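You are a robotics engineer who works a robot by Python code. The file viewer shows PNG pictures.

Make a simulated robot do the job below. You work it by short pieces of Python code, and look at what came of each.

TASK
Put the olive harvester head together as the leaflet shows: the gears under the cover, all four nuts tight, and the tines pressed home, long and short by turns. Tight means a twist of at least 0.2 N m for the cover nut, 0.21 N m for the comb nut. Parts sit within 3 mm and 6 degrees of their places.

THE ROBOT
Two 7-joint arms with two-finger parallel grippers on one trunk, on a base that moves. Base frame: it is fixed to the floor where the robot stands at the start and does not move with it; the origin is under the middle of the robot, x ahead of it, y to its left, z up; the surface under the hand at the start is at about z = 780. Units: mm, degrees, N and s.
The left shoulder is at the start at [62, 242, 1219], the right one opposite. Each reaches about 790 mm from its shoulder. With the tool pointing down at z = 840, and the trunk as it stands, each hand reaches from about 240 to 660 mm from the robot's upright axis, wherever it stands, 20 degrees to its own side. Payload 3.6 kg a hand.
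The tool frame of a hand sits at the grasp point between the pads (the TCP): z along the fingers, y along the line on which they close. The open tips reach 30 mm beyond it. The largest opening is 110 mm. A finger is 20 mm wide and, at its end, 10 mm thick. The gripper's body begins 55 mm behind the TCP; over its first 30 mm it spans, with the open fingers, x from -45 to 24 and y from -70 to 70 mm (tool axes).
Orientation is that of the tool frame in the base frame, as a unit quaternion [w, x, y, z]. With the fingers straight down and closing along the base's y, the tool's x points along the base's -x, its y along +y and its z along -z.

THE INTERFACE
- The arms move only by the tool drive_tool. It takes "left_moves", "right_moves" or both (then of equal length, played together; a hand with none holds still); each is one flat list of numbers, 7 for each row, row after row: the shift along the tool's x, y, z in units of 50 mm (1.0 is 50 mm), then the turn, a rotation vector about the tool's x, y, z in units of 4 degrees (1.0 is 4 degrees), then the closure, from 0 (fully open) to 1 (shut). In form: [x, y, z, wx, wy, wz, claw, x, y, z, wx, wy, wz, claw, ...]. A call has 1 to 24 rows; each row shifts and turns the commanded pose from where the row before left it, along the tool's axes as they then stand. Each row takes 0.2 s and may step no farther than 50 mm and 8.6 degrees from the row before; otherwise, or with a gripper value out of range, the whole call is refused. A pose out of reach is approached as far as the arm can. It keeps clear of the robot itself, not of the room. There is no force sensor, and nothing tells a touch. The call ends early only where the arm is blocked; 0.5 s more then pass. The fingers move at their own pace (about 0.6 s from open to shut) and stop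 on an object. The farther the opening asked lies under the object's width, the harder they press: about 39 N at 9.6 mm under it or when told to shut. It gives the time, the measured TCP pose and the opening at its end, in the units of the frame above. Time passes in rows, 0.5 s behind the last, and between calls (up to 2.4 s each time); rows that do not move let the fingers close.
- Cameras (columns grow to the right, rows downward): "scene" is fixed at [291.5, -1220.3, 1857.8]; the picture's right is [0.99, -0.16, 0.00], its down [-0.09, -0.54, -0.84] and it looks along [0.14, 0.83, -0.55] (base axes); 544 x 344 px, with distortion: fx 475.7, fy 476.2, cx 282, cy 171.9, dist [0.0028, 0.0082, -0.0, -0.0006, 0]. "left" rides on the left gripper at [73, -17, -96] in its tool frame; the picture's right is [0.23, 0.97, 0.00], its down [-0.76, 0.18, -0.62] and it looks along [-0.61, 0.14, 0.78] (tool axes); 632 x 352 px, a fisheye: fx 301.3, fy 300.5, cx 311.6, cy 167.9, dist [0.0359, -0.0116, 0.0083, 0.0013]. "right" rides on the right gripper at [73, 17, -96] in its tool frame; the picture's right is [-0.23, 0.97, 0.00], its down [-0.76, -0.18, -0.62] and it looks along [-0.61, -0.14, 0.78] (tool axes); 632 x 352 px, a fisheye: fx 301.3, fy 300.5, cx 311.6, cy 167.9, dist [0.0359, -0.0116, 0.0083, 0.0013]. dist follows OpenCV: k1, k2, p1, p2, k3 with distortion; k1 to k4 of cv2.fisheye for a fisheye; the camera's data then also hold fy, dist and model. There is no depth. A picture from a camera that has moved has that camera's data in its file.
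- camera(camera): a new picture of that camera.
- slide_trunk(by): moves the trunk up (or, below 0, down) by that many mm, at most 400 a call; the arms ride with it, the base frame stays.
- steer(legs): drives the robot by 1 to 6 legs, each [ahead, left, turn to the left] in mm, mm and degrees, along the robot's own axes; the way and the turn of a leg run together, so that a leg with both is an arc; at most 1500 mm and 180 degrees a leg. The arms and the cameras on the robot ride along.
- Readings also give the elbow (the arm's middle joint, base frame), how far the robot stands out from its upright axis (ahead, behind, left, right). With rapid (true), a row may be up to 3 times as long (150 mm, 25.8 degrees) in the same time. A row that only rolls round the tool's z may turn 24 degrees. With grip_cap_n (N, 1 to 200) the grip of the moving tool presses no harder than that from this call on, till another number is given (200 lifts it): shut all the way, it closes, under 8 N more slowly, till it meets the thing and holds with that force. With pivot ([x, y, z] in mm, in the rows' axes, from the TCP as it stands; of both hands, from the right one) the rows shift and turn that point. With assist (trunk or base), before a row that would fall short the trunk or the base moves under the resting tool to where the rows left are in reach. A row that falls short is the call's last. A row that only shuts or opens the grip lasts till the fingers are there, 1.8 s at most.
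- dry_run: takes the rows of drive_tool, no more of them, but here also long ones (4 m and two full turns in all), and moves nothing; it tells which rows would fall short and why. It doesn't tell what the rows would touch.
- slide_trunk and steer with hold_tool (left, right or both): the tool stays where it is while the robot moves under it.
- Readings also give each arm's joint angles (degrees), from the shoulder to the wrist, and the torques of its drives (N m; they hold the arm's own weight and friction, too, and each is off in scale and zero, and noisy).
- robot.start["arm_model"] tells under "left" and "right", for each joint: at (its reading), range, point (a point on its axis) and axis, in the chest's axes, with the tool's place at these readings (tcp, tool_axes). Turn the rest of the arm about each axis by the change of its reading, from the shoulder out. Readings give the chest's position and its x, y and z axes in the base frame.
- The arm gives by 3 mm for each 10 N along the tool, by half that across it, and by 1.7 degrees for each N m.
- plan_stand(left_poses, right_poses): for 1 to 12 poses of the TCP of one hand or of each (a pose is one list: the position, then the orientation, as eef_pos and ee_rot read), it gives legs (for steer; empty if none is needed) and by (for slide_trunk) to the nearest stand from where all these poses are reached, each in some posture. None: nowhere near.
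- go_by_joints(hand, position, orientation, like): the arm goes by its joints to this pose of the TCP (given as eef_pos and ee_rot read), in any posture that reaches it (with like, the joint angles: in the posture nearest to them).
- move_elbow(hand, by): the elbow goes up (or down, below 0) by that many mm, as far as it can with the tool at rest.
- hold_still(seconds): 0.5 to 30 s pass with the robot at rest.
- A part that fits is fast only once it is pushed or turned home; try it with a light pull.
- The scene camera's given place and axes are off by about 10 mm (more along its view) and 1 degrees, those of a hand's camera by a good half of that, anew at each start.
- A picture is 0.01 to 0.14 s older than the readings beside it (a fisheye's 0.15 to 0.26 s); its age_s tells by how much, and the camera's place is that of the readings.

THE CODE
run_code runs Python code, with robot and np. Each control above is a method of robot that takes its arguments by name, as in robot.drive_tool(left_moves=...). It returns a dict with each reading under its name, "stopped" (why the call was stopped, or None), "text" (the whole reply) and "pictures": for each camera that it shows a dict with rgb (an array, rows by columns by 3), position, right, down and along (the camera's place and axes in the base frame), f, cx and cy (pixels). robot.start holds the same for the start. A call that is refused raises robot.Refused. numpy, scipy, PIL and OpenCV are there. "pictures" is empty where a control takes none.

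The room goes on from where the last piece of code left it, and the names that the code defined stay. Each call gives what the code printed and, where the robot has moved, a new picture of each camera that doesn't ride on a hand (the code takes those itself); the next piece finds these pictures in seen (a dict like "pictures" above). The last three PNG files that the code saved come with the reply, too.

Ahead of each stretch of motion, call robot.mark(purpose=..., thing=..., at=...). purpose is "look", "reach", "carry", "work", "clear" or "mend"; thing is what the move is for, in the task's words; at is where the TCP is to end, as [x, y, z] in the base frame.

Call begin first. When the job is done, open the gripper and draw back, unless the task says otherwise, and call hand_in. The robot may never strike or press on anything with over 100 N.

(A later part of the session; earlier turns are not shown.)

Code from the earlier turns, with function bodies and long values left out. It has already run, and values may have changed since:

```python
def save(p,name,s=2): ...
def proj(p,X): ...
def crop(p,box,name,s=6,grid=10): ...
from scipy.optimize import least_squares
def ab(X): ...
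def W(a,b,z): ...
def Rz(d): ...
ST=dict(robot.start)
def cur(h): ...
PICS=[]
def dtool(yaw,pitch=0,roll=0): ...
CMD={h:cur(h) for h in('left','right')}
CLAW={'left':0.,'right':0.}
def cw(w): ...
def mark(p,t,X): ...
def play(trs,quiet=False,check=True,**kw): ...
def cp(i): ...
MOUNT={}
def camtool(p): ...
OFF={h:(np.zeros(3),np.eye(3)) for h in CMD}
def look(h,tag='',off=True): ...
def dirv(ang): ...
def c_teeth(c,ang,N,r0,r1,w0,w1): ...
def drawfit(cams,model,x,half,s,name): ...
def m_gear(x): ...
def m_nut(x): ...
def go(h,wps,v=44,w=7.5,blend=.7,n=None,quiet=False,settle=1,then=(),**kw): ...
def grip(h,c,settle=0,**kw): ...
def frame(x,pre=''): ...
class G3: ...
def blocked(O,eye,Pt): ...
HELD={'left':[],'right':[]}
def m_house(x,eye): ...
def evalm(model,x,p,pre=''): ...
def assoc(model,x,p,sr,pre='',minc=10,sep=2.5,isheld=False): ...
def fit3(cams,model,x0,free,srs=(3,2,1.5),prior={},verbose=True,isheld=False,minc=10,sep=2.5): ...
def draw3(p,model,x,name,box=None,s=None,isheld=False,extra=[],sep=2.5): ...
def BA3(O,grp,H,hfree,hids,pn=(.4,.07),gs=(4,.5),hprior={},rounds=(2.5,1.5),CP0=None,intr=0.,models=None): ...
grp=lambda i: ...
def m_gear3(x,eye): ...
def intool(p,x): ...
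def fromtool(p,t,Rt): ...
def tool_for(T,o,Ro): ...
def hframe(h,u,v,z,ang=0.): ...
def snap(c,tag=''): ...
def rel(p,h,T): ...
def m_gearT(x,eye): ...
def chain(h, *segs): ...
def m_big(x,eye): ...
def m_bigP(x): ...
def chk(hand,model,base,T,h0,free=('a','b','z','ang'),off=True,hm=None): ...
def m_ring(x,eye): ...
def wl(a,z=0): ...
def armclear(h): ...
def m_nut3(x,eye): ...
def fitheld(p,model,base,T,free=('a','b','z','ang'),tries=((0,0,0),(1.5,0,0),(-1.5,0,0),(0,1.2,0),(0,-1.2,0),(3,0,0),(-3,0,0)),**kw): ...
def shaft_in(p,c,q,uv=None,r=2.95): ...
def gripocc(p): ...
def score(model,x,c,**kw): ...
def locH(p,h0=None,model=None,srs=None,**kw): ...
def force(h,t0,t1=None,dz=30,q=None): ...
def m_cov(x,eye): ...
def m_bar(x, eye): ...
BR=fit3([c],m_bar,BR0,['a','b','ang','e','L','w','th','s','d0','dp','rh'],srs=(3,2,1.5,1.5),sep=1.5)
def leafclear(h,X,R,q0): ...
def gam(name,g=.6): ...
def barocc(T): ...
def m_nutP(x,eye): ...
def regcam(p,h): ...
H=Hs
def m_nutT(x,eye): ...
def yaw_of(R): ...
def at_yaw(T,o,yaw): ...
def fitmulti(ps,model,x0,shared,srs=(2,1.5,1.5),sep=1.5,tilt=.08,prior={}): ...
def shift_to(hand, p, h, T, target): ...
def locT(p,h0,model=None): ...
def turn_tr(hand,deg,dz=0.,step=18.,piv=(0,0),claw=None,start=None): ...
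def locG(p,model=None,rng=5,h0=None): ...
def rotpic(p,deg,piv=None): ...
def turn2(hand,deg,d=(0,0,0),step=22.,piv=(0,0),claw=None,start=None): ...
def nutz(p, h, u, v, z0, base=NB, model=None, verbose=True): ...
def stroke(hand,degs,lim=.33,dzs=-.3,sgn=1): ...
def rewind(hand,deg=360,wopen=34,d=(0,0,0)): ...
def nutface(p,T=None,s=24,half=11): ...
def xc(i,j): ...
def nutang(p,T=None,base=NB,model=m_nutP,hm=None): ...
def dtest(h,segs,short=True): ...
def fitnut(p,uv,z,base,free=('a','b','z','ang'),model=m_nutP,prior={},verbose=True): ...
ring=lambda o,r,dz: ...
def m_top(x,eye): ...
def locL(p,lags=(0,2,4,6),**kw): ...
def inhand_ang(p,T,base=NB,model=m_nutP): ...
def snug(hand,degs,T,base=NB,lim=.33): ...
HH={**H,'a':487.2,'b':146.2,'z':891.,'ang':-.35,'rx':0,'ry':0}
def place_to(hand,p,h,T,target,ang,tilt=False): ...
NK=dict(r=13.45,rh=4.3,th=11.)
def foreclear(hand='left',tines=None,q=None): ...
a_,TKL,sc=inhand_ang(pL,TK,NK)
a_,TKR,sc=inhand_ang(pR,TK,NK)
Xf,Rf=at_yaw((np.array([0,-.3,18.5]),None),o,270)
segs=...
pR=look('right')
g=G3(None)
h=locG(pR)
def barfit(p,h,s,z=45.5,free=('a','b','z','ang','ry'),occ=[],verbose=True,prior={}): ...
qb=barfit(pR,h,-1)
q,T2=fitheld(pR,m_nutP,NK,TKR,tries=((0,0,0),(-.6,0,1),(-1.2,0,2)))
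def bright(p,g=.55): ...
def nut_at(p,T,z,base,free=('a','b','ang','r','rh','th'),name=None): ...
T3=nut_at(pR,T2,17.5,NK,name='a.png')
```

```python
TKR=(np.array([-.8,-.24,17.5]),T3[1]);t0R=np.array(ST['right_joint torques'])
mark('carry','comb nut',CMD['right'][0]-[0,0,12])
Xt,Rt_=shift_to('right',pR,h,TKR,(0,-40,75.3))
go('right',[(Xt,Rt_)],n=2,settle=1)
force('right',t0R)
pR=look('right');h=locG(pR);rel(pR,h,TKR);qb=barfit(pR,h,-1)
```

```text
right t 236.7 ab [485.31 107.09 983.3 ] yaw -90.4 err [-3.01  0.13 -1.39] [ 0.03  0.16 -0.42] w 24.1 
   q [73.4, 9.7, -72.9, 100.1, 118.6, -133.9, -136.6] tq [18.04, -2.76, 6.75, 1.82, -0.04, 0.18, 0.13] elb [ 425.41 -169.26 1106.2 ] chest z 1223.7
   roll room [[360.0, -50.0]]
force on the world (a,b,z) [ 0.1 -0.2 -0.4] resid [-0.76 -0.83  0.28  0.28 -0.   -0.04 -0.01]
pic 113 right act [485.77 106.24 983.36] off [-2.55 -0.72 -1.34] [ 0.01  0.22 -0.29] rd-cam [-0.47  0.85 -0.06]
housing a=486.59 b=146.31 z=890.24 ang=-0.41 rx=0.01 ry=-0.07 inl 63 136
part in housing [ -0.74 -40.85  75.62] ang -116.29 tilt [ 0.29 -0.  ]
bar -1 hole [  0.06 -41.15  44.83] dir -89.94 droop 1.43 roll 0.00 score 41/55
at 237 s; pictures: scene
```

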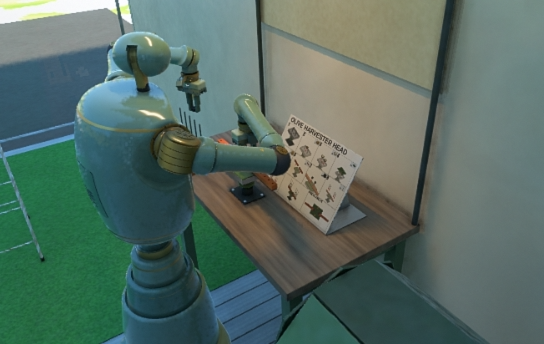

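```python
mark('work','comb nut',CMD['right'][0]-[0,0,10])
tr=turn2('right',8,(.2,.5,0),step=8,piv=(-.5,-.2));tr+=turn2('right',16,(0,0,-3.8),step=8,start=tr[-1][:2],piv=(-.5,-.2));tr+=[tr[-1]]
play({'right':tr})
force('right',t0R)
pR=look('right');pr,h=locL(pR);rel(pr,h,TKR);save(pR,'a.png',2)
```

```text
right t 238.1 ab [487.66 107.67 979.8 ] yaw -114.3 err [-1.05  0.33 -1.09] [ 0.13  0.3  -0.26] w 24.1 
   q [76.5, 10.6, -76.8, 99.6, 117.3, -127.5, -116.0] tq [18.01, -2.85, 7.43, 1.16, 0.01, 0.21, 0.06] elb [ 433.76 -171.19 1121.7 ] chest z 1223.7
   roll room [[350.0, -70.0]]
force on the world (a,b,z) [-0.1 -0.1 -0. ] resid [-0.9  -0.82  0.86 -0.46  0.02 -0.04 -0.08]
pic 114 right act [487.01 105.69 979.3 ] off [-1.69 -1.65 -1.6 ] [-0.05  0.31 -0.29] rd-cam [0.64 1.97 0.5 ]
lag 0 housing a=486.65 b=146.73 z=889.56 ang=-1.57 rx=-0.02 ry=0.18 inl 70 138
part in housing [  0.64 -41.69  72.22] ang -139.12 tilt [0.13 0.04]
at 238 s; pictures: scene, a.png
```

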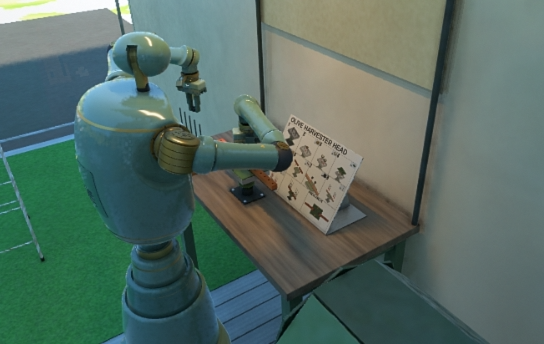

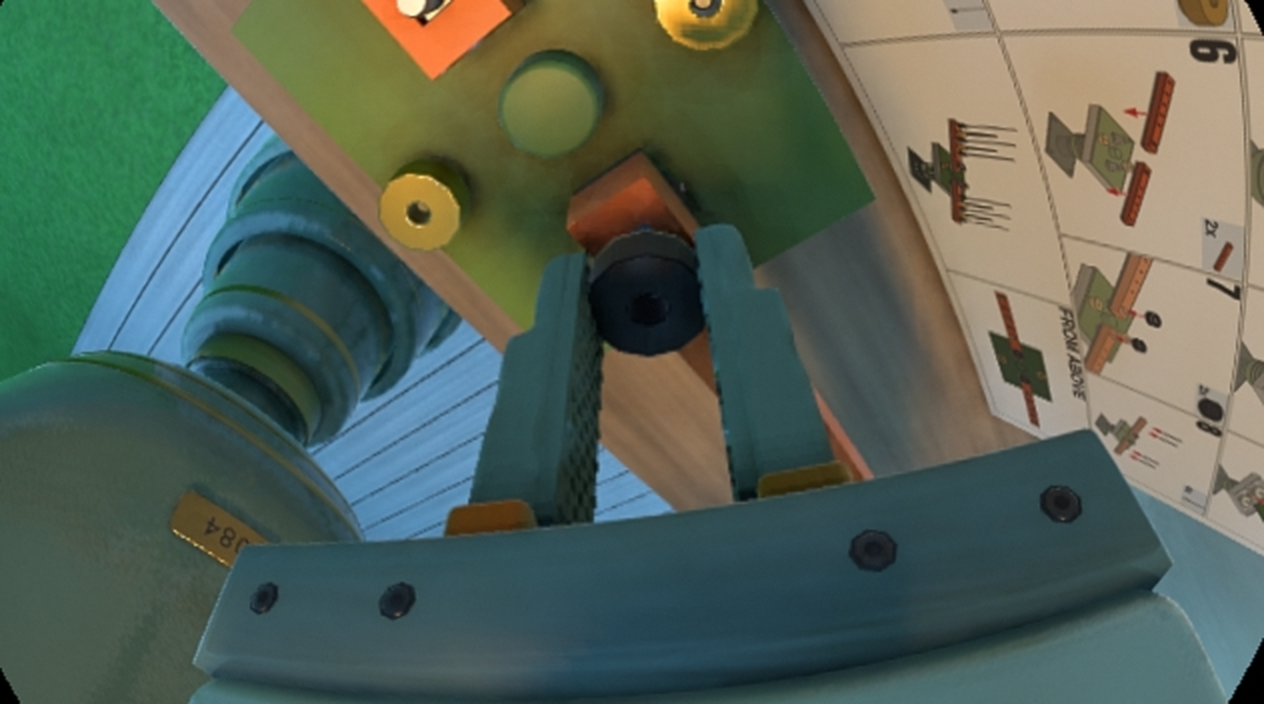

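```python
draw3(cp(pr),m_top,h,'a.png',box=(100,0,450,180),s=4)
for d in(1,2):
    p2=rotpic(pR,d);h2=locG(p2,rng=3);rel(p2,h2,TKR)
qb=barfit(pr,h,-1,free=('a','b','z','ang'))
draw3(cp(pr),m_bar,qb,'b.png',box=(270,60,450,260),s=5,sep=0)
```

```text
housing a=485.87 b=146.72 z=889.46 ang=-0.61 rx=-0.01 ry=0.16 inl 69 137
part in housing [  0.76 -41.69  72.33] ang -139.08 tilt [0.15 0.05]
housing a=485.15 b=146.70 z=889.46 ang=0.38 rx=-0.01 ry=0.16 inl 69 137
part in housing [  0.76 -41.69  72.33] ang -139.08 tilt [0.15 0.05]
bar -1 hole [ -1.77 -42.16  41.41] dir -89.99 droop 1.50 roll 0.00 score 17/29
at 238 s; pictures: a.png, b.png
```

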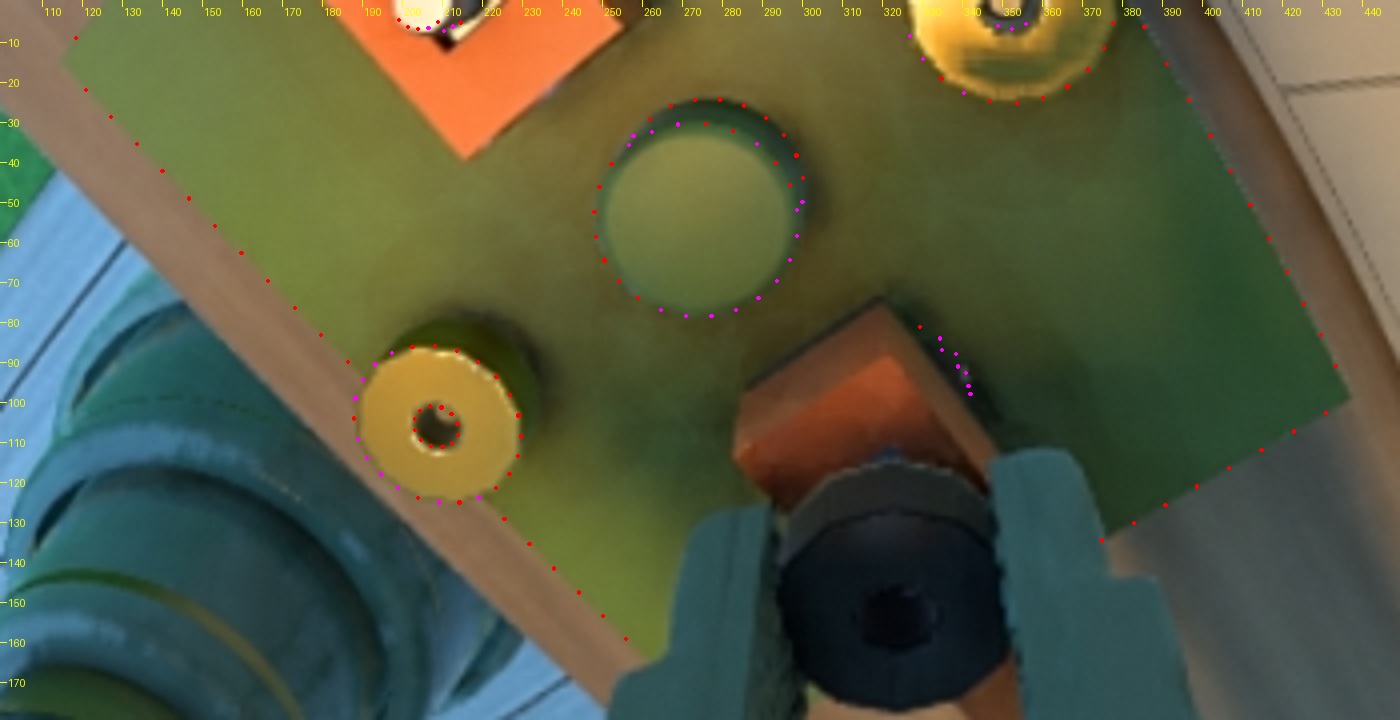

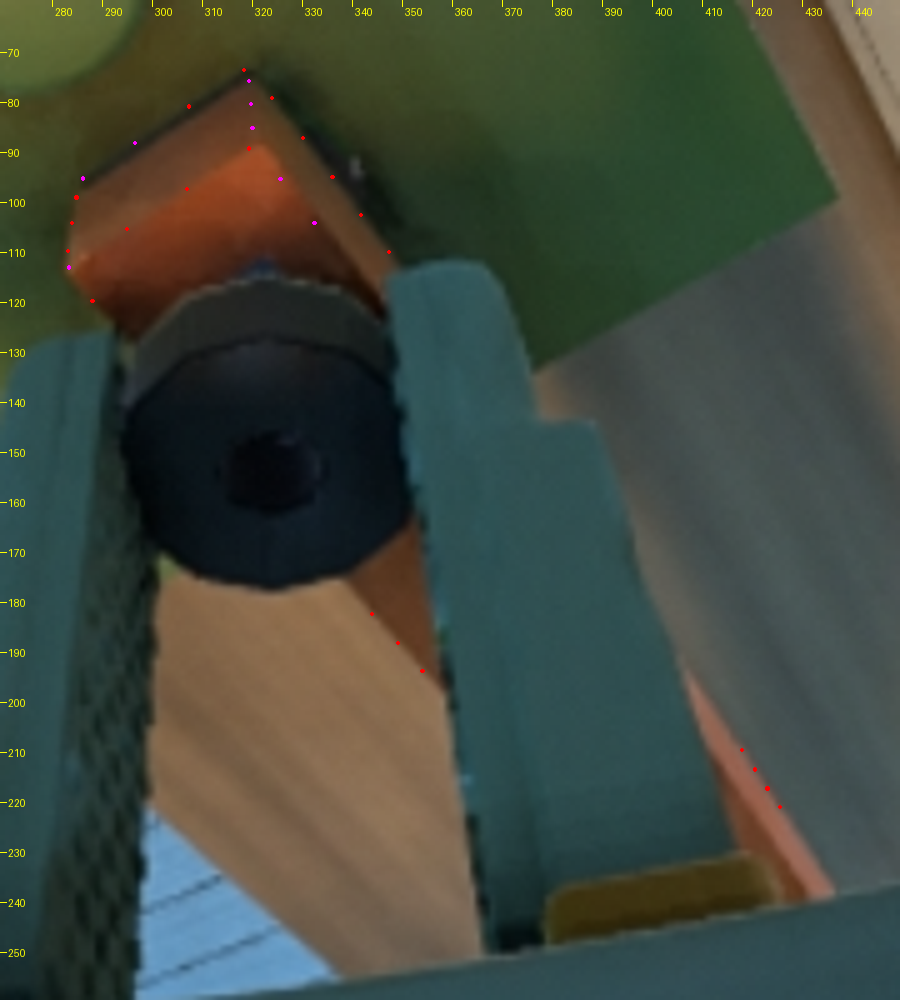

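```python
t0R=np.array(ST['right_joint torques'])
Xt,Rt_=shift_to('right',pr,h,TKR,(0,-40,72.3))
go('right',[(Xt,Rt_,None,1.5),(Xt-[0,0,2.6],Rt_,None,1.5)],blend=.2,settle=1)
force('right',t0R)
pR=look('right');pr,h=locL(pR);rel(pr,h,TKR);
```

```text
right t 239.5 ab [488.19 107.64 978.5 ] yaw -114.2 err [ 0.08 -1.41  0.13] [ 0.13  0.3  -0.18] w 24.1 
   q [76.2, 10.3, -76.9, 99.2, 116.9, -127.5, -116.3] tq [18.97, -2.87, 6.89, 1.33, 0.0, 0.29, 0.14] elb [ 431.91 -174.3  1119.4 ] chest z 1223.7
   roll room [[350.0, -70.0]]
force on the world (a,b,z) [0.1 0.5 0.4] resid [ 0.81  0.2  -0.72  0.1  -0.01  0.02  0.08]
pic 115 right act [487.87 107.09 977.57] off [-0.25 -1.96 -0.8 ] [-0.01  0.33 -0.17] rd-cam [0.33 0.55 0.93]
lag 0 housing a=486.61 b=145.93 z=890.00 ang=-0.31 rx=-0.03 ry=0.01 inl 79 150
part in housing [  0.8  -39.5   70.06] ang -140.28 tilt [ 0.31 -0.02]
at 239 s; pictures: scene
```

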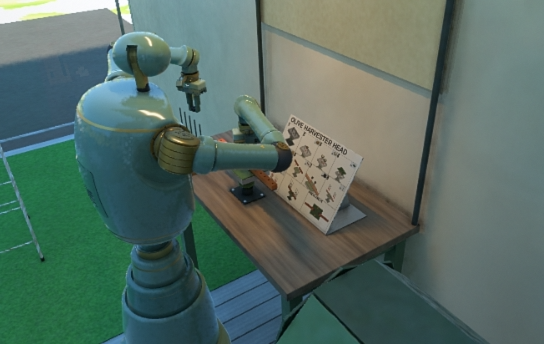

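```python
tr=turn2('right',40,(-.6,-.3,-4.2),step=10,piv=(-.5,-.2));tr+=[tr[-1]]
play({'right':tr})
force('right',t0R)
pR=look('right');pr,h=locL(pR);rel(pr,h,TKR);save(pR,'a.png',2)
```

```text
right t 240.7 ab [488.39 107.11 974.4 ] yaw -154.2 err [ 0.73 -1.3   0.23] [-0.11 -0.   -0.19] w 24.1 
   q [80.0, 11.1, -82.0, 99.3, 115.3, -120.1, -79.3] tq [18.13, -4.55, 7.15, 1.51, 0.2, 0.85, 0.09] elb [ 434.73 -173.17 1136.4 ] chest z 1225.1
   roll room [[310.0, -110.0]]
force on the world (a,b,z) [-0.6  3.7 -1. ] resid [ 0.63 -0.1  -0.51 -0.07  0.    0.01  0.03]
pic 116 right act [486.61 106.94 973.42] off [-1.05 -1.47 -0.75] [-0.22 -0.03 -0.13] rd-cam [1.78 0.17 0.98]
lag 2 housing a=487.73 b=146.34 z=890.39 ang=-2.65 rx=-0.11 ry=0.15 inl 93 174
part in housing [ -0.27 -39.8   65.46] ang -175.89 tilt [-0.2  0.1]
at 241 s; pictures: scene, a.png
```

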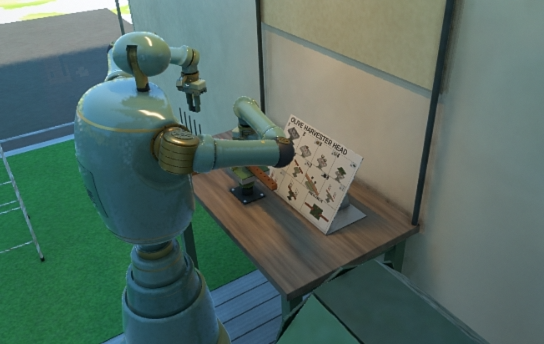

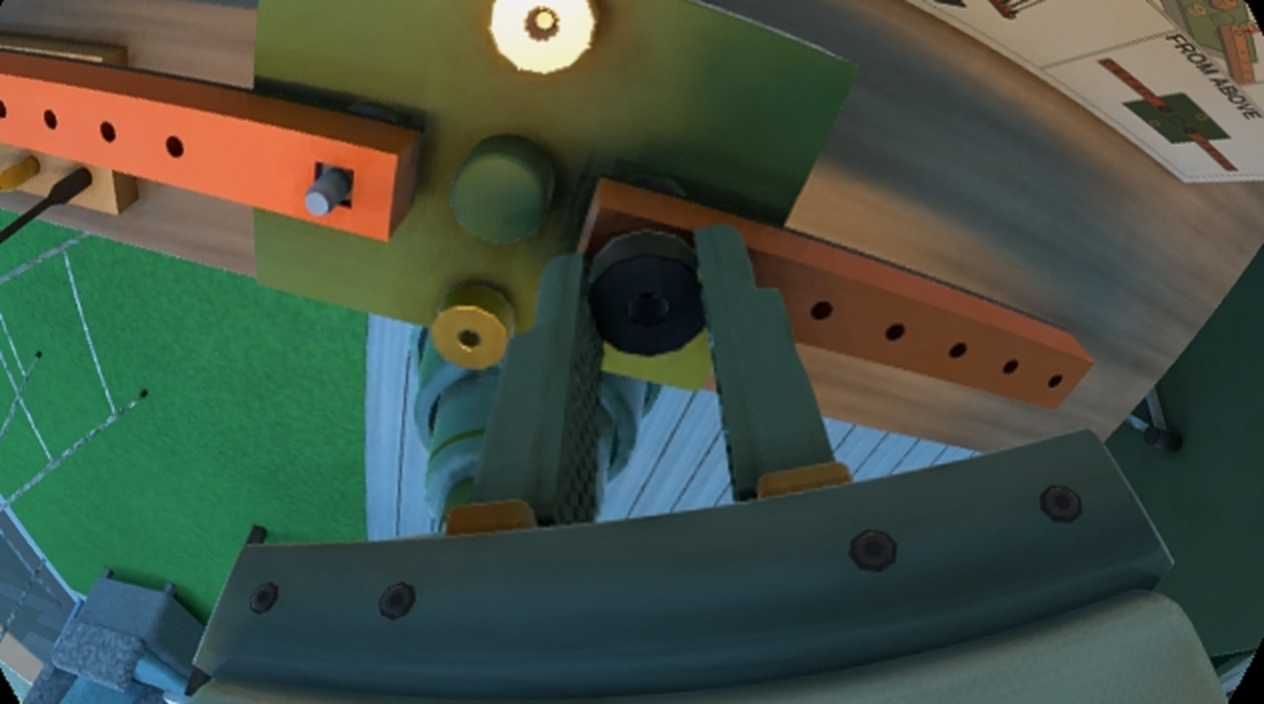

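```python
def nutzK(p,h,v,z0):
    # height of the black nut from the ray through its centre, axis held on the shaft
    T=TKR if p['cam']=='right' else TKL
    T2=None;c=bright(cp(p));best=None
    for dz in(-1.5,0,1.5):
      for an in(0,10,20):
        o=ab(hframe(h,0,v,z0+dz)[0]);x={**NK,'r':13.2,'rh':4.45,'a':o[0],'b':o[1],'z':o[2],'ang':an,'rx':0,'ry':0}
        q=fit3([c],m_nutP,x,['a','b','z','ang'],sep=0,prior={'a':.02,'b':.02},verbose=False,isheld=True,minc=6)
        ok,e,n,vis,uv=assoc(m_nutP,q,c,1.5,isheld=True,sep=0,minc=6);sc=np.exp(-(np.abs(((uv[ok]-e)*n).sum(1))/.3)**2).sum()
        if best is None or sc>best[0]:best=(sc,q)
    q=best[1];o,Ro=frame(h);t=Ro.T@(frame(q)[0]-o);print('black nut',t,'ang %.1f'%((q['ang']-h['ang'])%30),'score %.0f'%best[0],'tips above floor %.1f'%(camtool(p)[0][2]-30-h['z']));return t[2]
nutzK(pr,h,-40,65.5)
tr=turn2('right',130,(0,-.7,-2.2),piv=(-.4,-.2));play({'right':tr},rapid=True)
pR=look('right',off=False);pr,h=locL(pR);nutzK(pr,h,-40,65)
stroke('right',[170],dzs=-.3)
pR=look('right',off=False);pr,h=locL(pR);nutzK(pr,h,-40,64.5);qb=barfit(pr,h,-1);save(pR,'a.png',2)
```

```text
black nut [ -0.01 -39.7   64.85] ang 3.1 score 19 tips above floor 53.0
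right t 242.5 ab [488.7 107.3 973.9] yaw 75.6 err [ 1.77 -0.08  1.93] [ 0.05 -0.1  -0.43] w 24.0 
   q [95.7, 11.1, -99.6, 99.4, 116.8, -96.5, 41.7] tq [15.64, -1.17, 4.75, 0.89, 0.42, 0.2, 0.16] elb [ 448.46 -176.79 1213.6 ] chest z 1224.9
   roll room [[180.0, -240.0]]
pic 117 right act [488.07 108.44 972.72] off [1.15 1.06 0.75] [ 0.01  0.   -0.43] rd-cam [ 0.62 -1.13  1.18]
lag 4 housing a=490.77 b=149.91 z=889.99 ang=-3.16 rx=0.01 ry=-0.00 inl 83 104
black nut [  0.01 -40.    64.54] ang 15.8 score 20 tips above floor 52.7
t 244.7 yaw -94 tq [0.13, -0.17, 0.1] lag -0.71 w 24.1 err [ 1.15 -0.23  1.16] j7 173.9 [[10.0, -360.0]]
pic 118 right act [488.67 106.1  972.5 ] off [ 1.75 -1.27  0.96] [ 0.38 -0.07 -0.56] rd-cam [-0.59  1.04  0.2 ]
lag 0 housing a=489.94 b=145.37 z=890.87 ang=-2.29 rx=0.00 ry=-0.00 inl 64 137
black nut [ -0.   -40.    64.47] ang 6.2 score 17 tips above floor 51.6
bar -1 hole [ -0.12 -41.11  45.17] dir -89.83 droop 1.86 roll 0.00 score 37/52
at 245 s; pictures: scene, a.png
```

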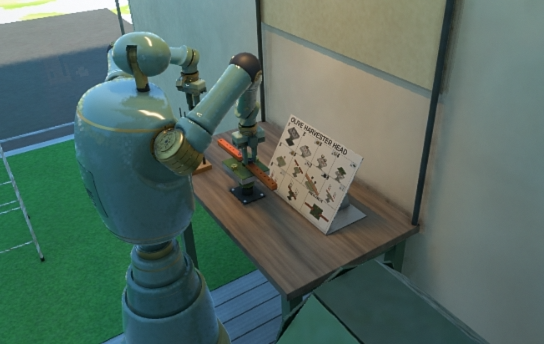

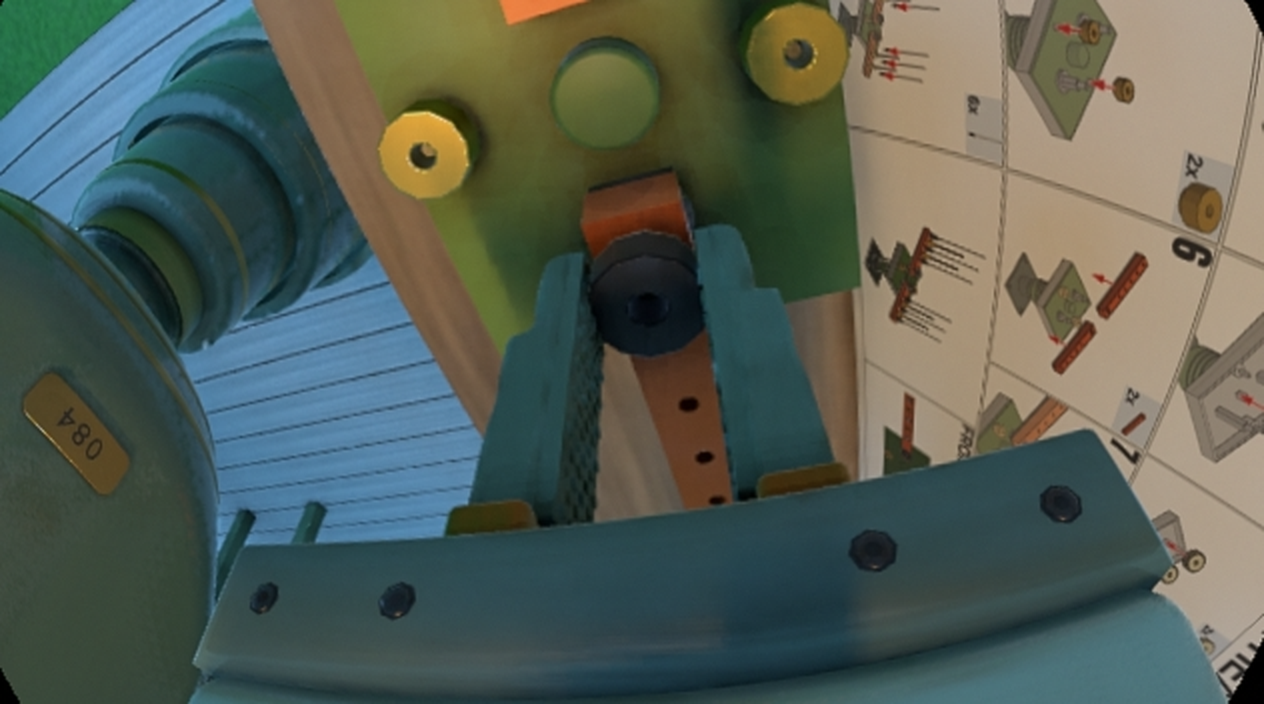

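```python
mark('work','comb nut',CMD['right'][0]-[0,0,2])
for k in range(2):
    rewind('right',360,wopen=37,d=(0.2,0,.4))
    done=stroke('right',[360],dzs=-.4)
    pR=look('right',off=False);pr,h=locL(pR);nutzK(pr,h,-40,63.2-1.25*k);qb=barfit(pr,h,-1)
    if done:break
save(pR,'a.png',2)
```

```text
regripped t 249.0 w 23.9 tq7 0.14 err [0.76 1.28 0.06]
t 253.0 yaw -94 tq [0.55, -0.12, 0.12] lag 0.02 w 23.9 err [ 0.77 -0.15 -1.04] j7 173.5 [[10.0, -360.0]]
pic 119 right act [488.02 107.21 968.17] off [ 0.89 -0.17 -2.57] [ 0.06 -0.14 -0.15] rd-cam [-0.12  0.02  1.53]
lag 4 housing a=489.46 b=146.22 z=890.07 ang=-2.10 rx=0.08 ry=-0.07 inl 68 141
black nut [ -0.   -40.    63.41] ang 25.2 score 16 tips above floor 48.1
bar -1 hole [  0.03 -41.01  44.62] dir -91.91 droop 0.56 roll 0.00 score 35/45
regripped t 257.4 w 24.2 tq7 0.17 err [-0.29  0.13 -0.84]
t 261.5 yaw -94 tq [0.6, 0.19, 0.48] lag 0.12 w 23.9 err [ 0.55  0.52 -1.24] j7 173.2 [[0.0, -360.0]]
pic 120 right act [486.8  105.72 968.  ] off [-0.52 -1.66 -1.94] [-0.16 -0.02  0.19] rd-cam [1.07 2.18 0.7 ]
lag 0 housing a=488.06 b=145.29 z=890.09 ang=-2.18 rx=-0.00 ry=-0.02 inl 73 138
black nut [ -0.   -40.    62.09] ang 5.7 score 22 tips above floor 47.9
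bar -1 hole [ -0.01 -40.62  44.93] dir -93.76 droop -0.11 roll 0.00 score 33/45
at 261 s; pictures: scene, a.png
```

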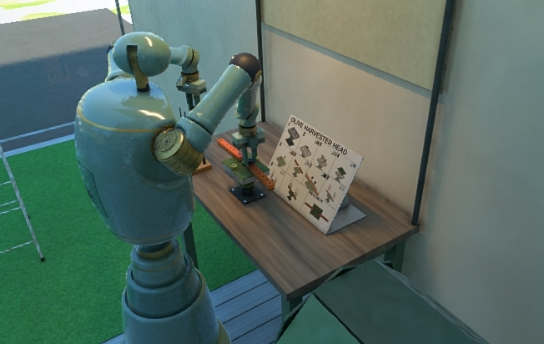

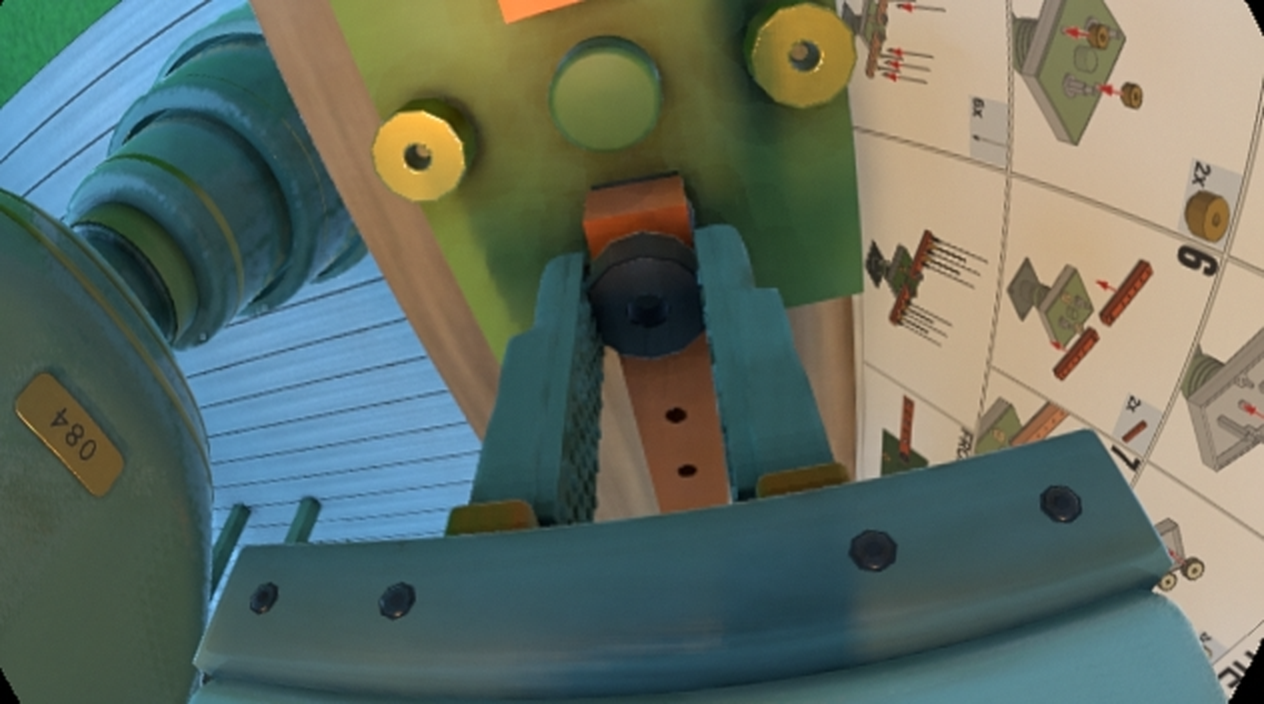

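```python
mark('work','comb nut',CMD['right'][0])
rewind('right',120,wopen=37,d=(0,0,.6))
pR=look('right',off=False);pr,h=locL(pR);nutzK(pr,h,-40,62);qb=barfit(pr,h,-1)
stroke('right',[50],dzs=0)
pR=look('right',off=False);pr,h=locL(pR);nutzK(pr,h,-40,62);qb=barfit(pr,h,-1);save(pR,'a.png',2)
```

```text
STOPPED stopped in row 8 (right hand): the arm was blocked; the commanded pose is now the measured one
t: 263.7
left_eef_pos: [205.1, 565.8, 1082.2]
left_ee_rot: [0.0, -0.418, 0.908, -0.001]
left_grip_width: 23.8
left_joint angles: [136.5, 76.5, -121.9, 131.8, 136.0, -108.8, 113.2]
left_joint torques: [7.67, -6.43, 6.18, -1.23, -0.1, -0.11, -0.12]
left_elbow: [-55.4, 678.4, 1269.1]
right_eef_pos: [374.5, 292.7, 966.5]
right_ee_rot: [-0.034, -0.359, 0.932, -0.011]
right_grip_width: 35.6
right_joint angles: [114.1, 3.4, -120.7, 100.6, 128.1, -70.2, 87.3]
right_joint torques: [22.82, 7.5, 1.22, -5.02, -1.45, -1.57, -0.02]
right_elbow: [459.8, 59.7, 1300.5]
right joints allow a turn about the tool's z of: [120.0, -300.0]
trunk travel left (down, up): [-336.0, 427.0]
robot x, y, heading: [27.8, 125.6, 24.0]
stands out: [453.0, 307.0, 612.0, 307.0]
chest position: [64.5, 143.7, 1222.7]
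chest axes: [[0.9076, 0.4036, -0.1154], [-0.4066, 0.9136, -0.0024], [0.1045, 0.0491, 0.9933]]
stopped in row 8 (right hand): the arm was blocked; the commanded pose is now the measured one
right t 263.7 ab [462.16 111.04 966.5 ] yaw 17.6 err [0. 0. 0.] [0. 0. 0.] w 35.6 
   q [114.1, 3.4, -120.7, 100.6, 128.1, -70.2, 87.3] tq [22.82, 7.5, 1.22, -5.02, -1.45, -1.57, -0.02] elb [ 443.16 -136.35 1300.5 ] chest z 1222.7
Traceback (most recent call last):
  File "code163", line 2, in <module>
    rewind('right',120,wopen=37,d=(0,0,.6))
    ~~~~~~^^^^^^^^^^^^^^^^^^^^^^^^^^^^^^^^^
  File "code105", line 4, in rewind
    r=play({hand:tr},rapid=True,quiet=True);print('regripped t',ST['t'],'w',ST[hand+'_grip_width'],'tq7',ST[hand+'_joint torques'][6],'err',ab(cur(hand)[0]-CMD[hand][0]))
  File "code13", line 16, in play
    raise RuntimeError('stopped')
RuntimeError: stopped
at 264 s; pictures: scene
```

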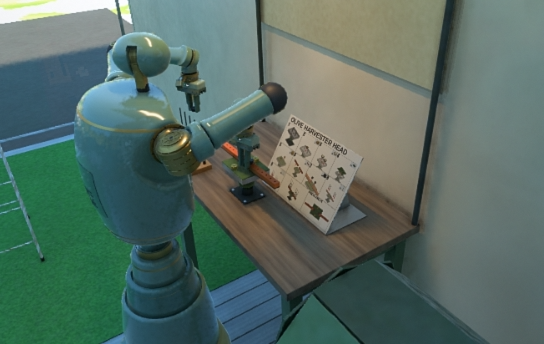

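```python
HELD['right']=[]
pR=look('right',off=False);save(pR,'a.png',2)
crop(seen['scene'],(190,90,300,210),'b.png',8,10)
X,R=cur('right');print(np.degrees(ab(R[:,2])),yaw_of(R))
pL=snap('left');save(pL,'c.png',2)
```

```text
pic 121 right act [464.44 111.08 965.39] off [ 2.28  0.03 -1.11] [ 0.11 -0.01  0.06] rd-cam [-2.28 -0.03  1.11]
[ -3.96  -1.02 -57.15] 17.64071412728012
at 264 s; pictures: a.png, b.png, c.png
```

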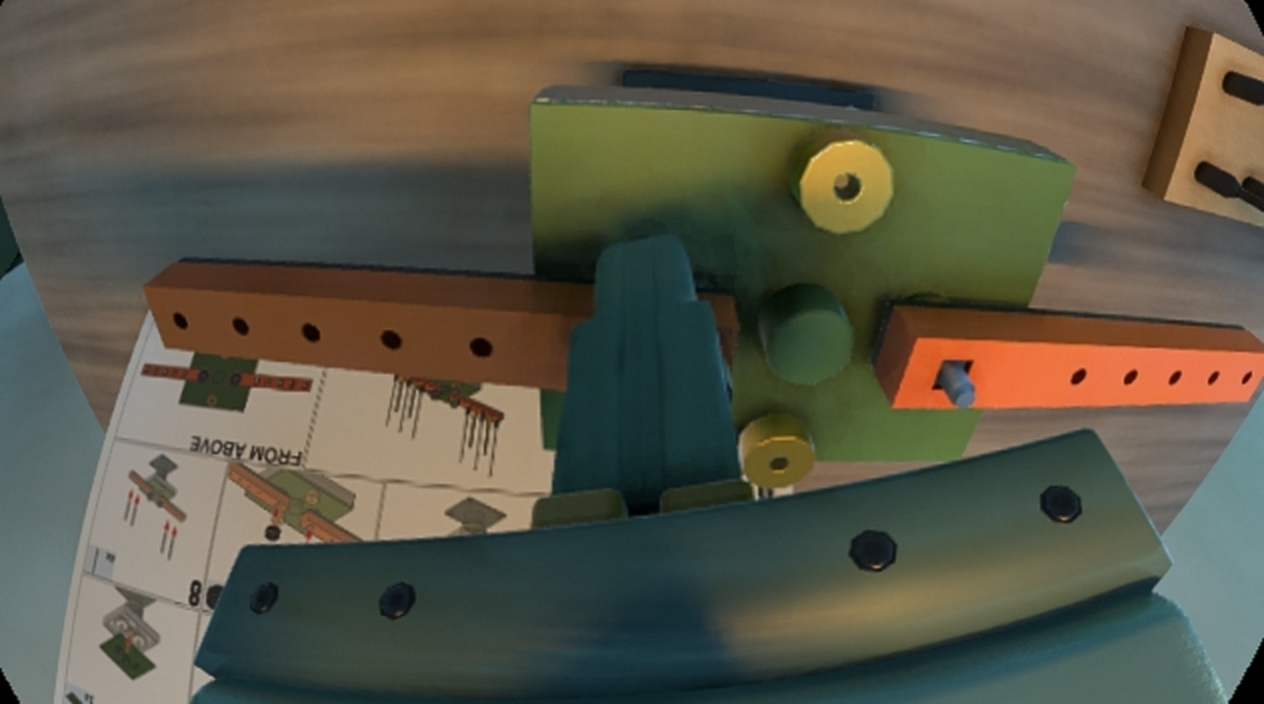

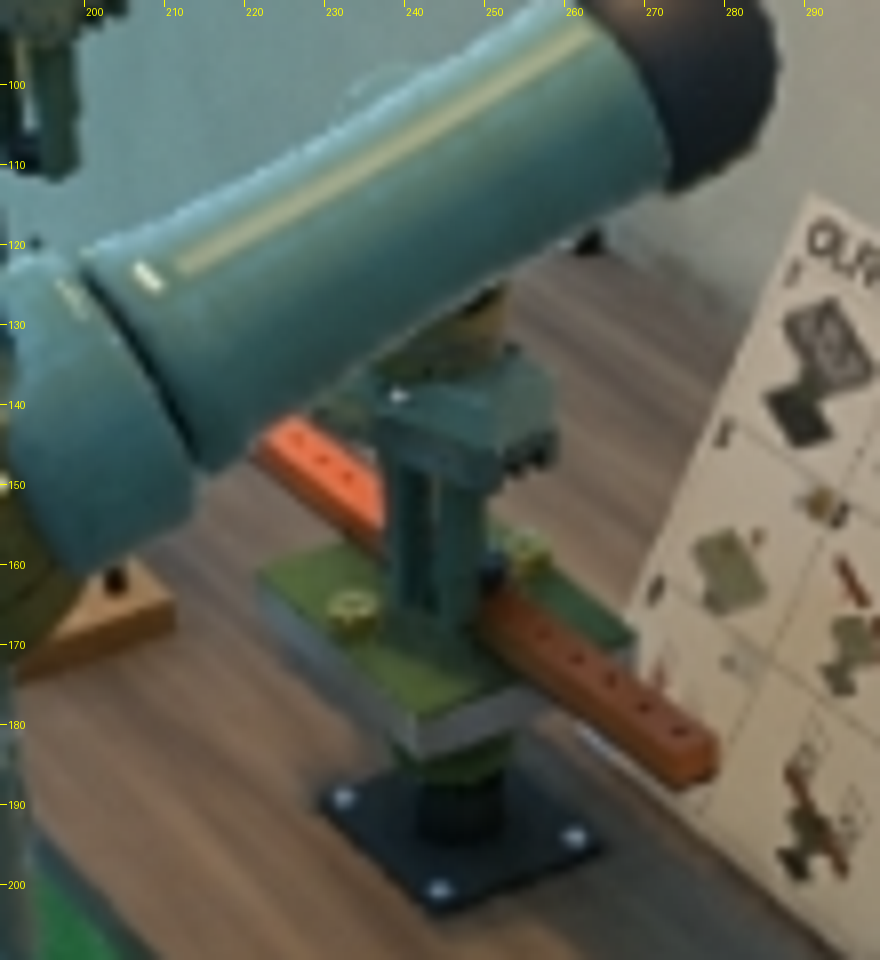

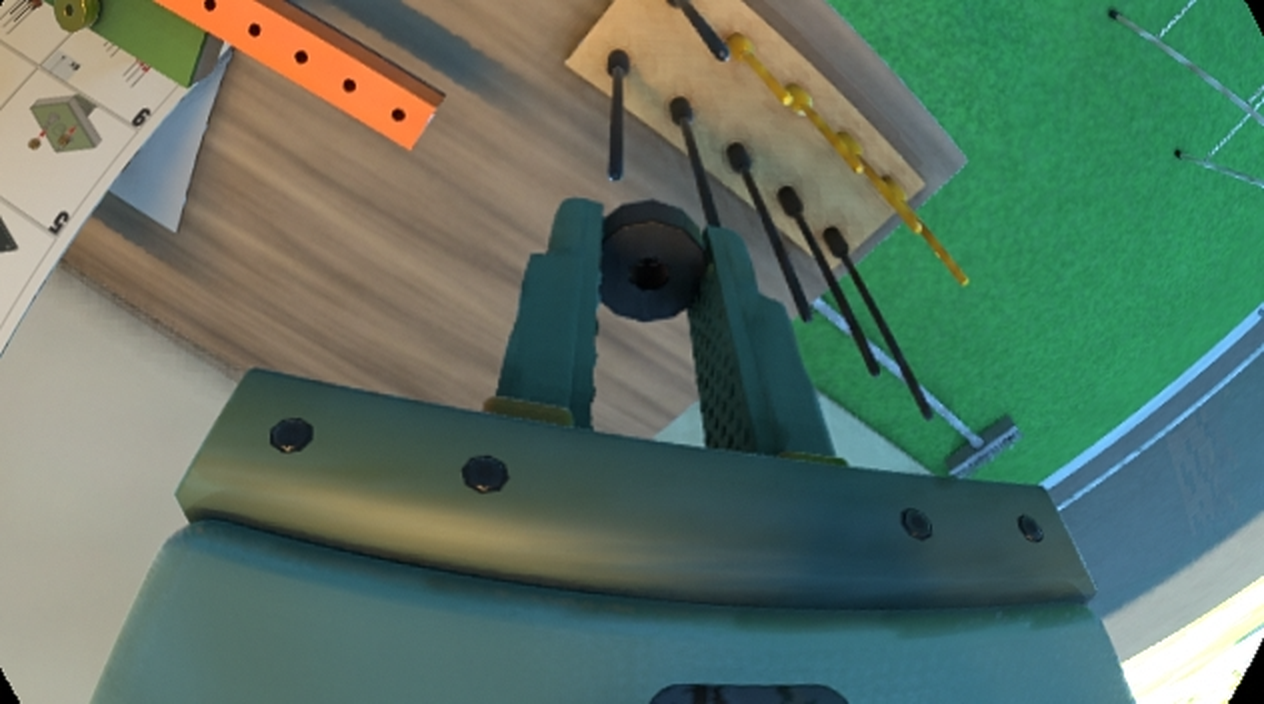

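```python
r=robot.camera(camera='right');print(r['text'])
pR['w']=0.
h=locG(pR,rng=6)
print('tips above floor %.1f'%(camtool(pR)[0][2]-30-h['z']))
qb=barfit(pR,h,-1);qa=barfit(pR,h,1)
c=cp(pR)
draw3(c,m_top,h,'a.png',box=(250,30,560,260),s=4);draw3(c,m_bar,qb,'b.png',box=(60,110,380,210),s=4,sep=0);draw3(c,m_bar,qa,'c.png',box=(425,130,632,220),s=6,sep=0)
```

```text
taken
housing a=481.00 b=147.21 z=895.92 ang=-0.04 rx=0.00 ry=-0.02 inl 16 164
tips above floor 39.5
bar -1 hole [  7.32 -54.5   38.08] dir -88.45 droop 2.48 roll 0.00 score 69/154
bar 1 hole [ 1.99 45.58 43.06] dir 91.71 droop 1.36 roll 0.00 score 54/172
at 264 s; pictures: a.png, b.png, c.png
```

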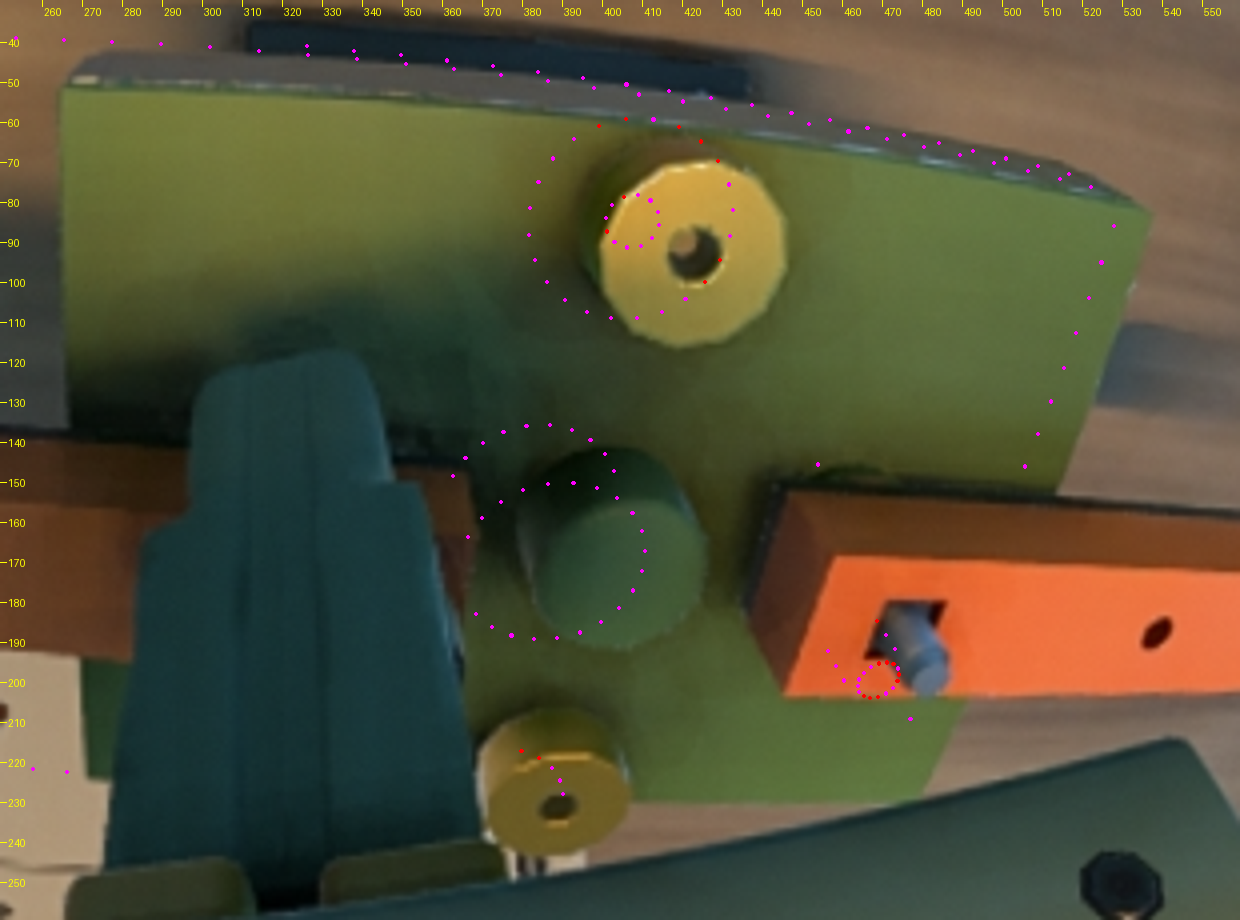

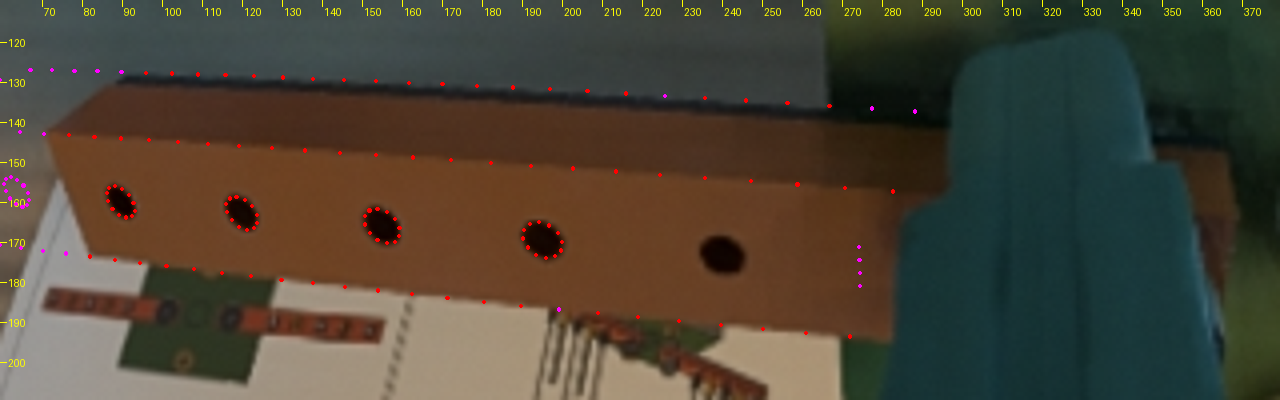

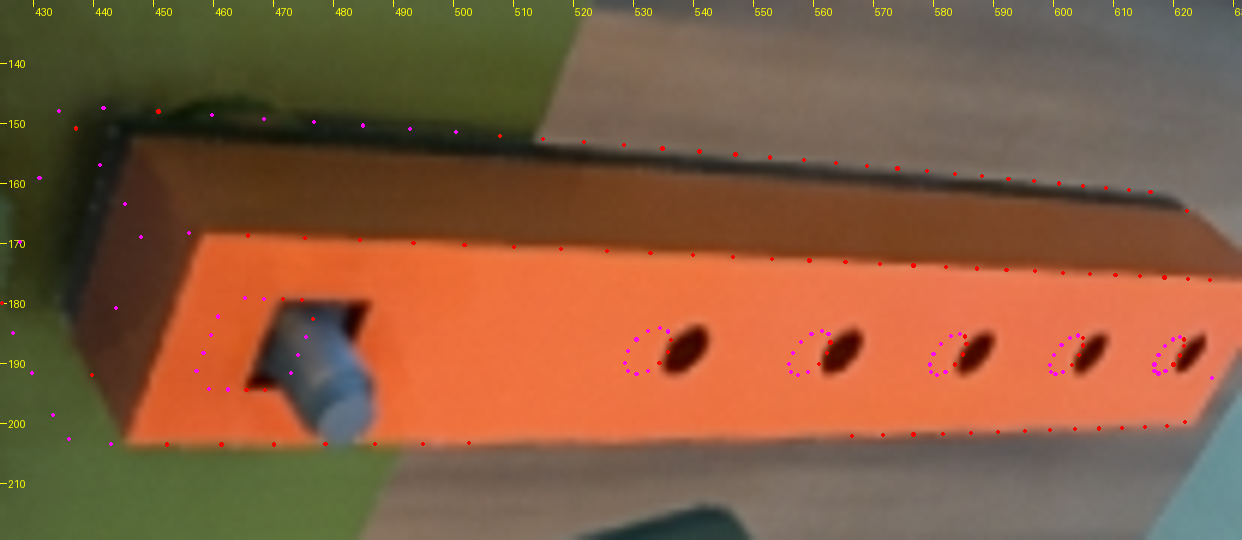

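```python
p2=snap('right');print(p2['age_s'],ab(camtool(p2)[0]),ab(camtool(pR)[0]),np.abs(p2['rgb'].astype(int)-pR['rgb']).mean())
c=cp(pR)
obs=[((-47.1,0,34.1),(422.5,93.5)),((47.1,0,34.1),(389.3,231)),((0,0,35),(404,172)),((0,40,56.8),(481,199.5)),((-59,-79.7,19.1),(264.5,51.5)),((-59,79.7,19.1),(537,82))]
def res(v):
    x={'a':v[0],'b':v[1],'z':v[2],'ang':v[3],'rx':v[4],'ry':v[5]};o,Ro=frame(x)
    return np.concatenate([proj(c,o+Ro@np.array(P_))-u for P_,u in obs]+[v[4:]*.3])
o_=least_squares(res,[487,146,891,0,0,0]);print(o_.x,o_.fun.round(1))
h={**H,**dict(zip(('a','b','z','ang','rx','ry'),o_.x))}
h=fit3([c],m_top,h,['a','b','z','ang','rx','ry'],sep=1.5)
draw3(c,m_top,h,'a.png',box=(250,30,560,260),s=4)
qb=barfit(pR,h,-1);qa=barfit(pR,h,1)
print('tips above floor %.1f'%(camtool(pR)[0][2]-30-h['z']))
sc0=[q for q in PICS if q['cam']=='scene'] if isinstance(PICS,list) else [q for q in PICS.values() if q['cam']=='scene'];print(len(sc0))
```

```text
0.239 [464.44 111.08 965.39] [464.44 111.08 965.39] 1.7472714686421174
[485.69 159.86 890.21   2.13   0.97  -0.11] [-0.4 -0.7 -0.7 -0.5  0.8  0.5  0.4 -0.5 -0.3  0.4  0.1  0.9  0.3 -0. ]
a=486.13(0.10) b=160.41(0.08) z=890.62(0.11) ang=2.02(0.06) rx=0.97(0.10) ry=-0.44(0.14) n 143 mad 0.26
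bar -1 hole [ -0.28 -40.65  46.18] dir -90.38 droop 2.72 roll 0.00 score 86/144
bar 1 hole [-0.77 40.09 46.34] dir 89.82 droop 1.15 roll 0.00 score 102/171
tips above floor 44.8
4
at 264 s; pictures: a.png
```

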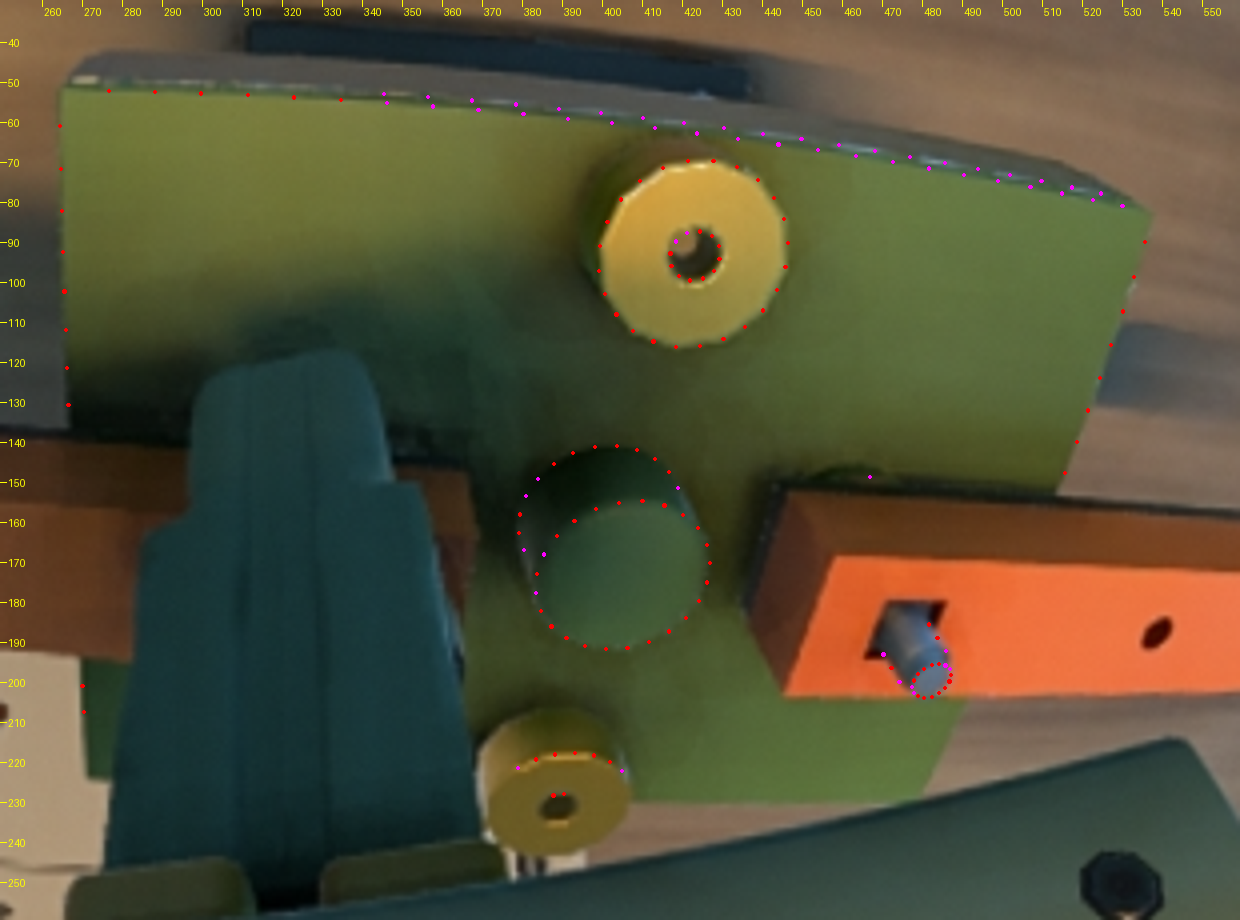

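```python
X,R=cur('right');CMD['right']=(X,R);CLAW['right']=cw(37);OFF['right']=(np.zeros(3),np.eye(3))
Xo=hframe(HH,0,-40,0)[0];Xo[2]=993
segs=[('m',[(X+W(-1,0,26),R,cw(40))],dict(v=14)),('m',[((X+Xo)/2+[0,0,16],dtool(100),cw(42)),(Xo+[0,0,1],dtool(190),cw(42)),(Xo,dtool(266),cw(42))],dict(v=30,w=21)),('s',2)]
tr=chain('right',*segs)
for t in tr: print(ab(t[0]).round(1),round(yaw_of(t[1])))
mark('mend','comb nut',Xo-[0,0,21])
play({'right':tr},rapid=True)
pR=look('right');h=locG(pR);qb=barfit(pR,h,-1);z=nutzK(pR,h,-40,62);save(pR,'a.png',2)
```

```text
[461.9 111.  973.3] 18
[461.4 111.  985.7] 18
[461.2 111.  992.5] 18
[462.9 110.7 992.9] 28
[465.9 110.2 993.7] 47
[469.  109.6 994.4] 66
[472.1 109.1 995.1] 85
[475.  108.5 995.4] 104
[477.7 108.  995.3] 123
[480.3 107.5 994.9] 142
[482.9 107.  994.6] -199
[485.2 106.5 994.2] -180
[486.6 106.3 993.9] -161
[486.9 106.2 993.6] -142
[487.  106.2 993.4] -123
[487.  106.2 993.1] -104
[487.  106.2 993. ] -94
[487.  106.2 993. ] -94
[487.  106.2 993. ] -94
right t 267.6 ab [492.56  99.61 993.4 ] yaw -93.6 err [ 5.6  -6.59  0.4 ] [ 0.15 -0.71  0.44] w 41.5 
   q [83.5, 12.8, -82.1, 100.5, 118.0, -119.4, -140.5] tq [18.95, -1.57, 7.26, 0.99, 0.01, 0.26, 0.14] elb [ 440.72 -186.56 1154.1 ] chest z 1222.1
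   roll room [[360.0, -50.0]]
pic 124 right act [492.83  97.66 991.96] off [ 5.87 -8.54 -1.04] [ 0.16 -0.64  0.43] rd-cam [-0.27  1.95  1.44]
housing a=486.08 b=144.72 z=891.45 ang=0.01 rx=0.03 ry=0.01 inl 72 150
bar -1 hole [ -0.3  -41.18  44.55] dir -89.80 droop 1.70 roll 0.00 score 87/134
black nut [ -0.   -40.    62.25] ang 16.4 score 29 tips above floor 70.5
at 268 s; pictures: scene, a.png
```

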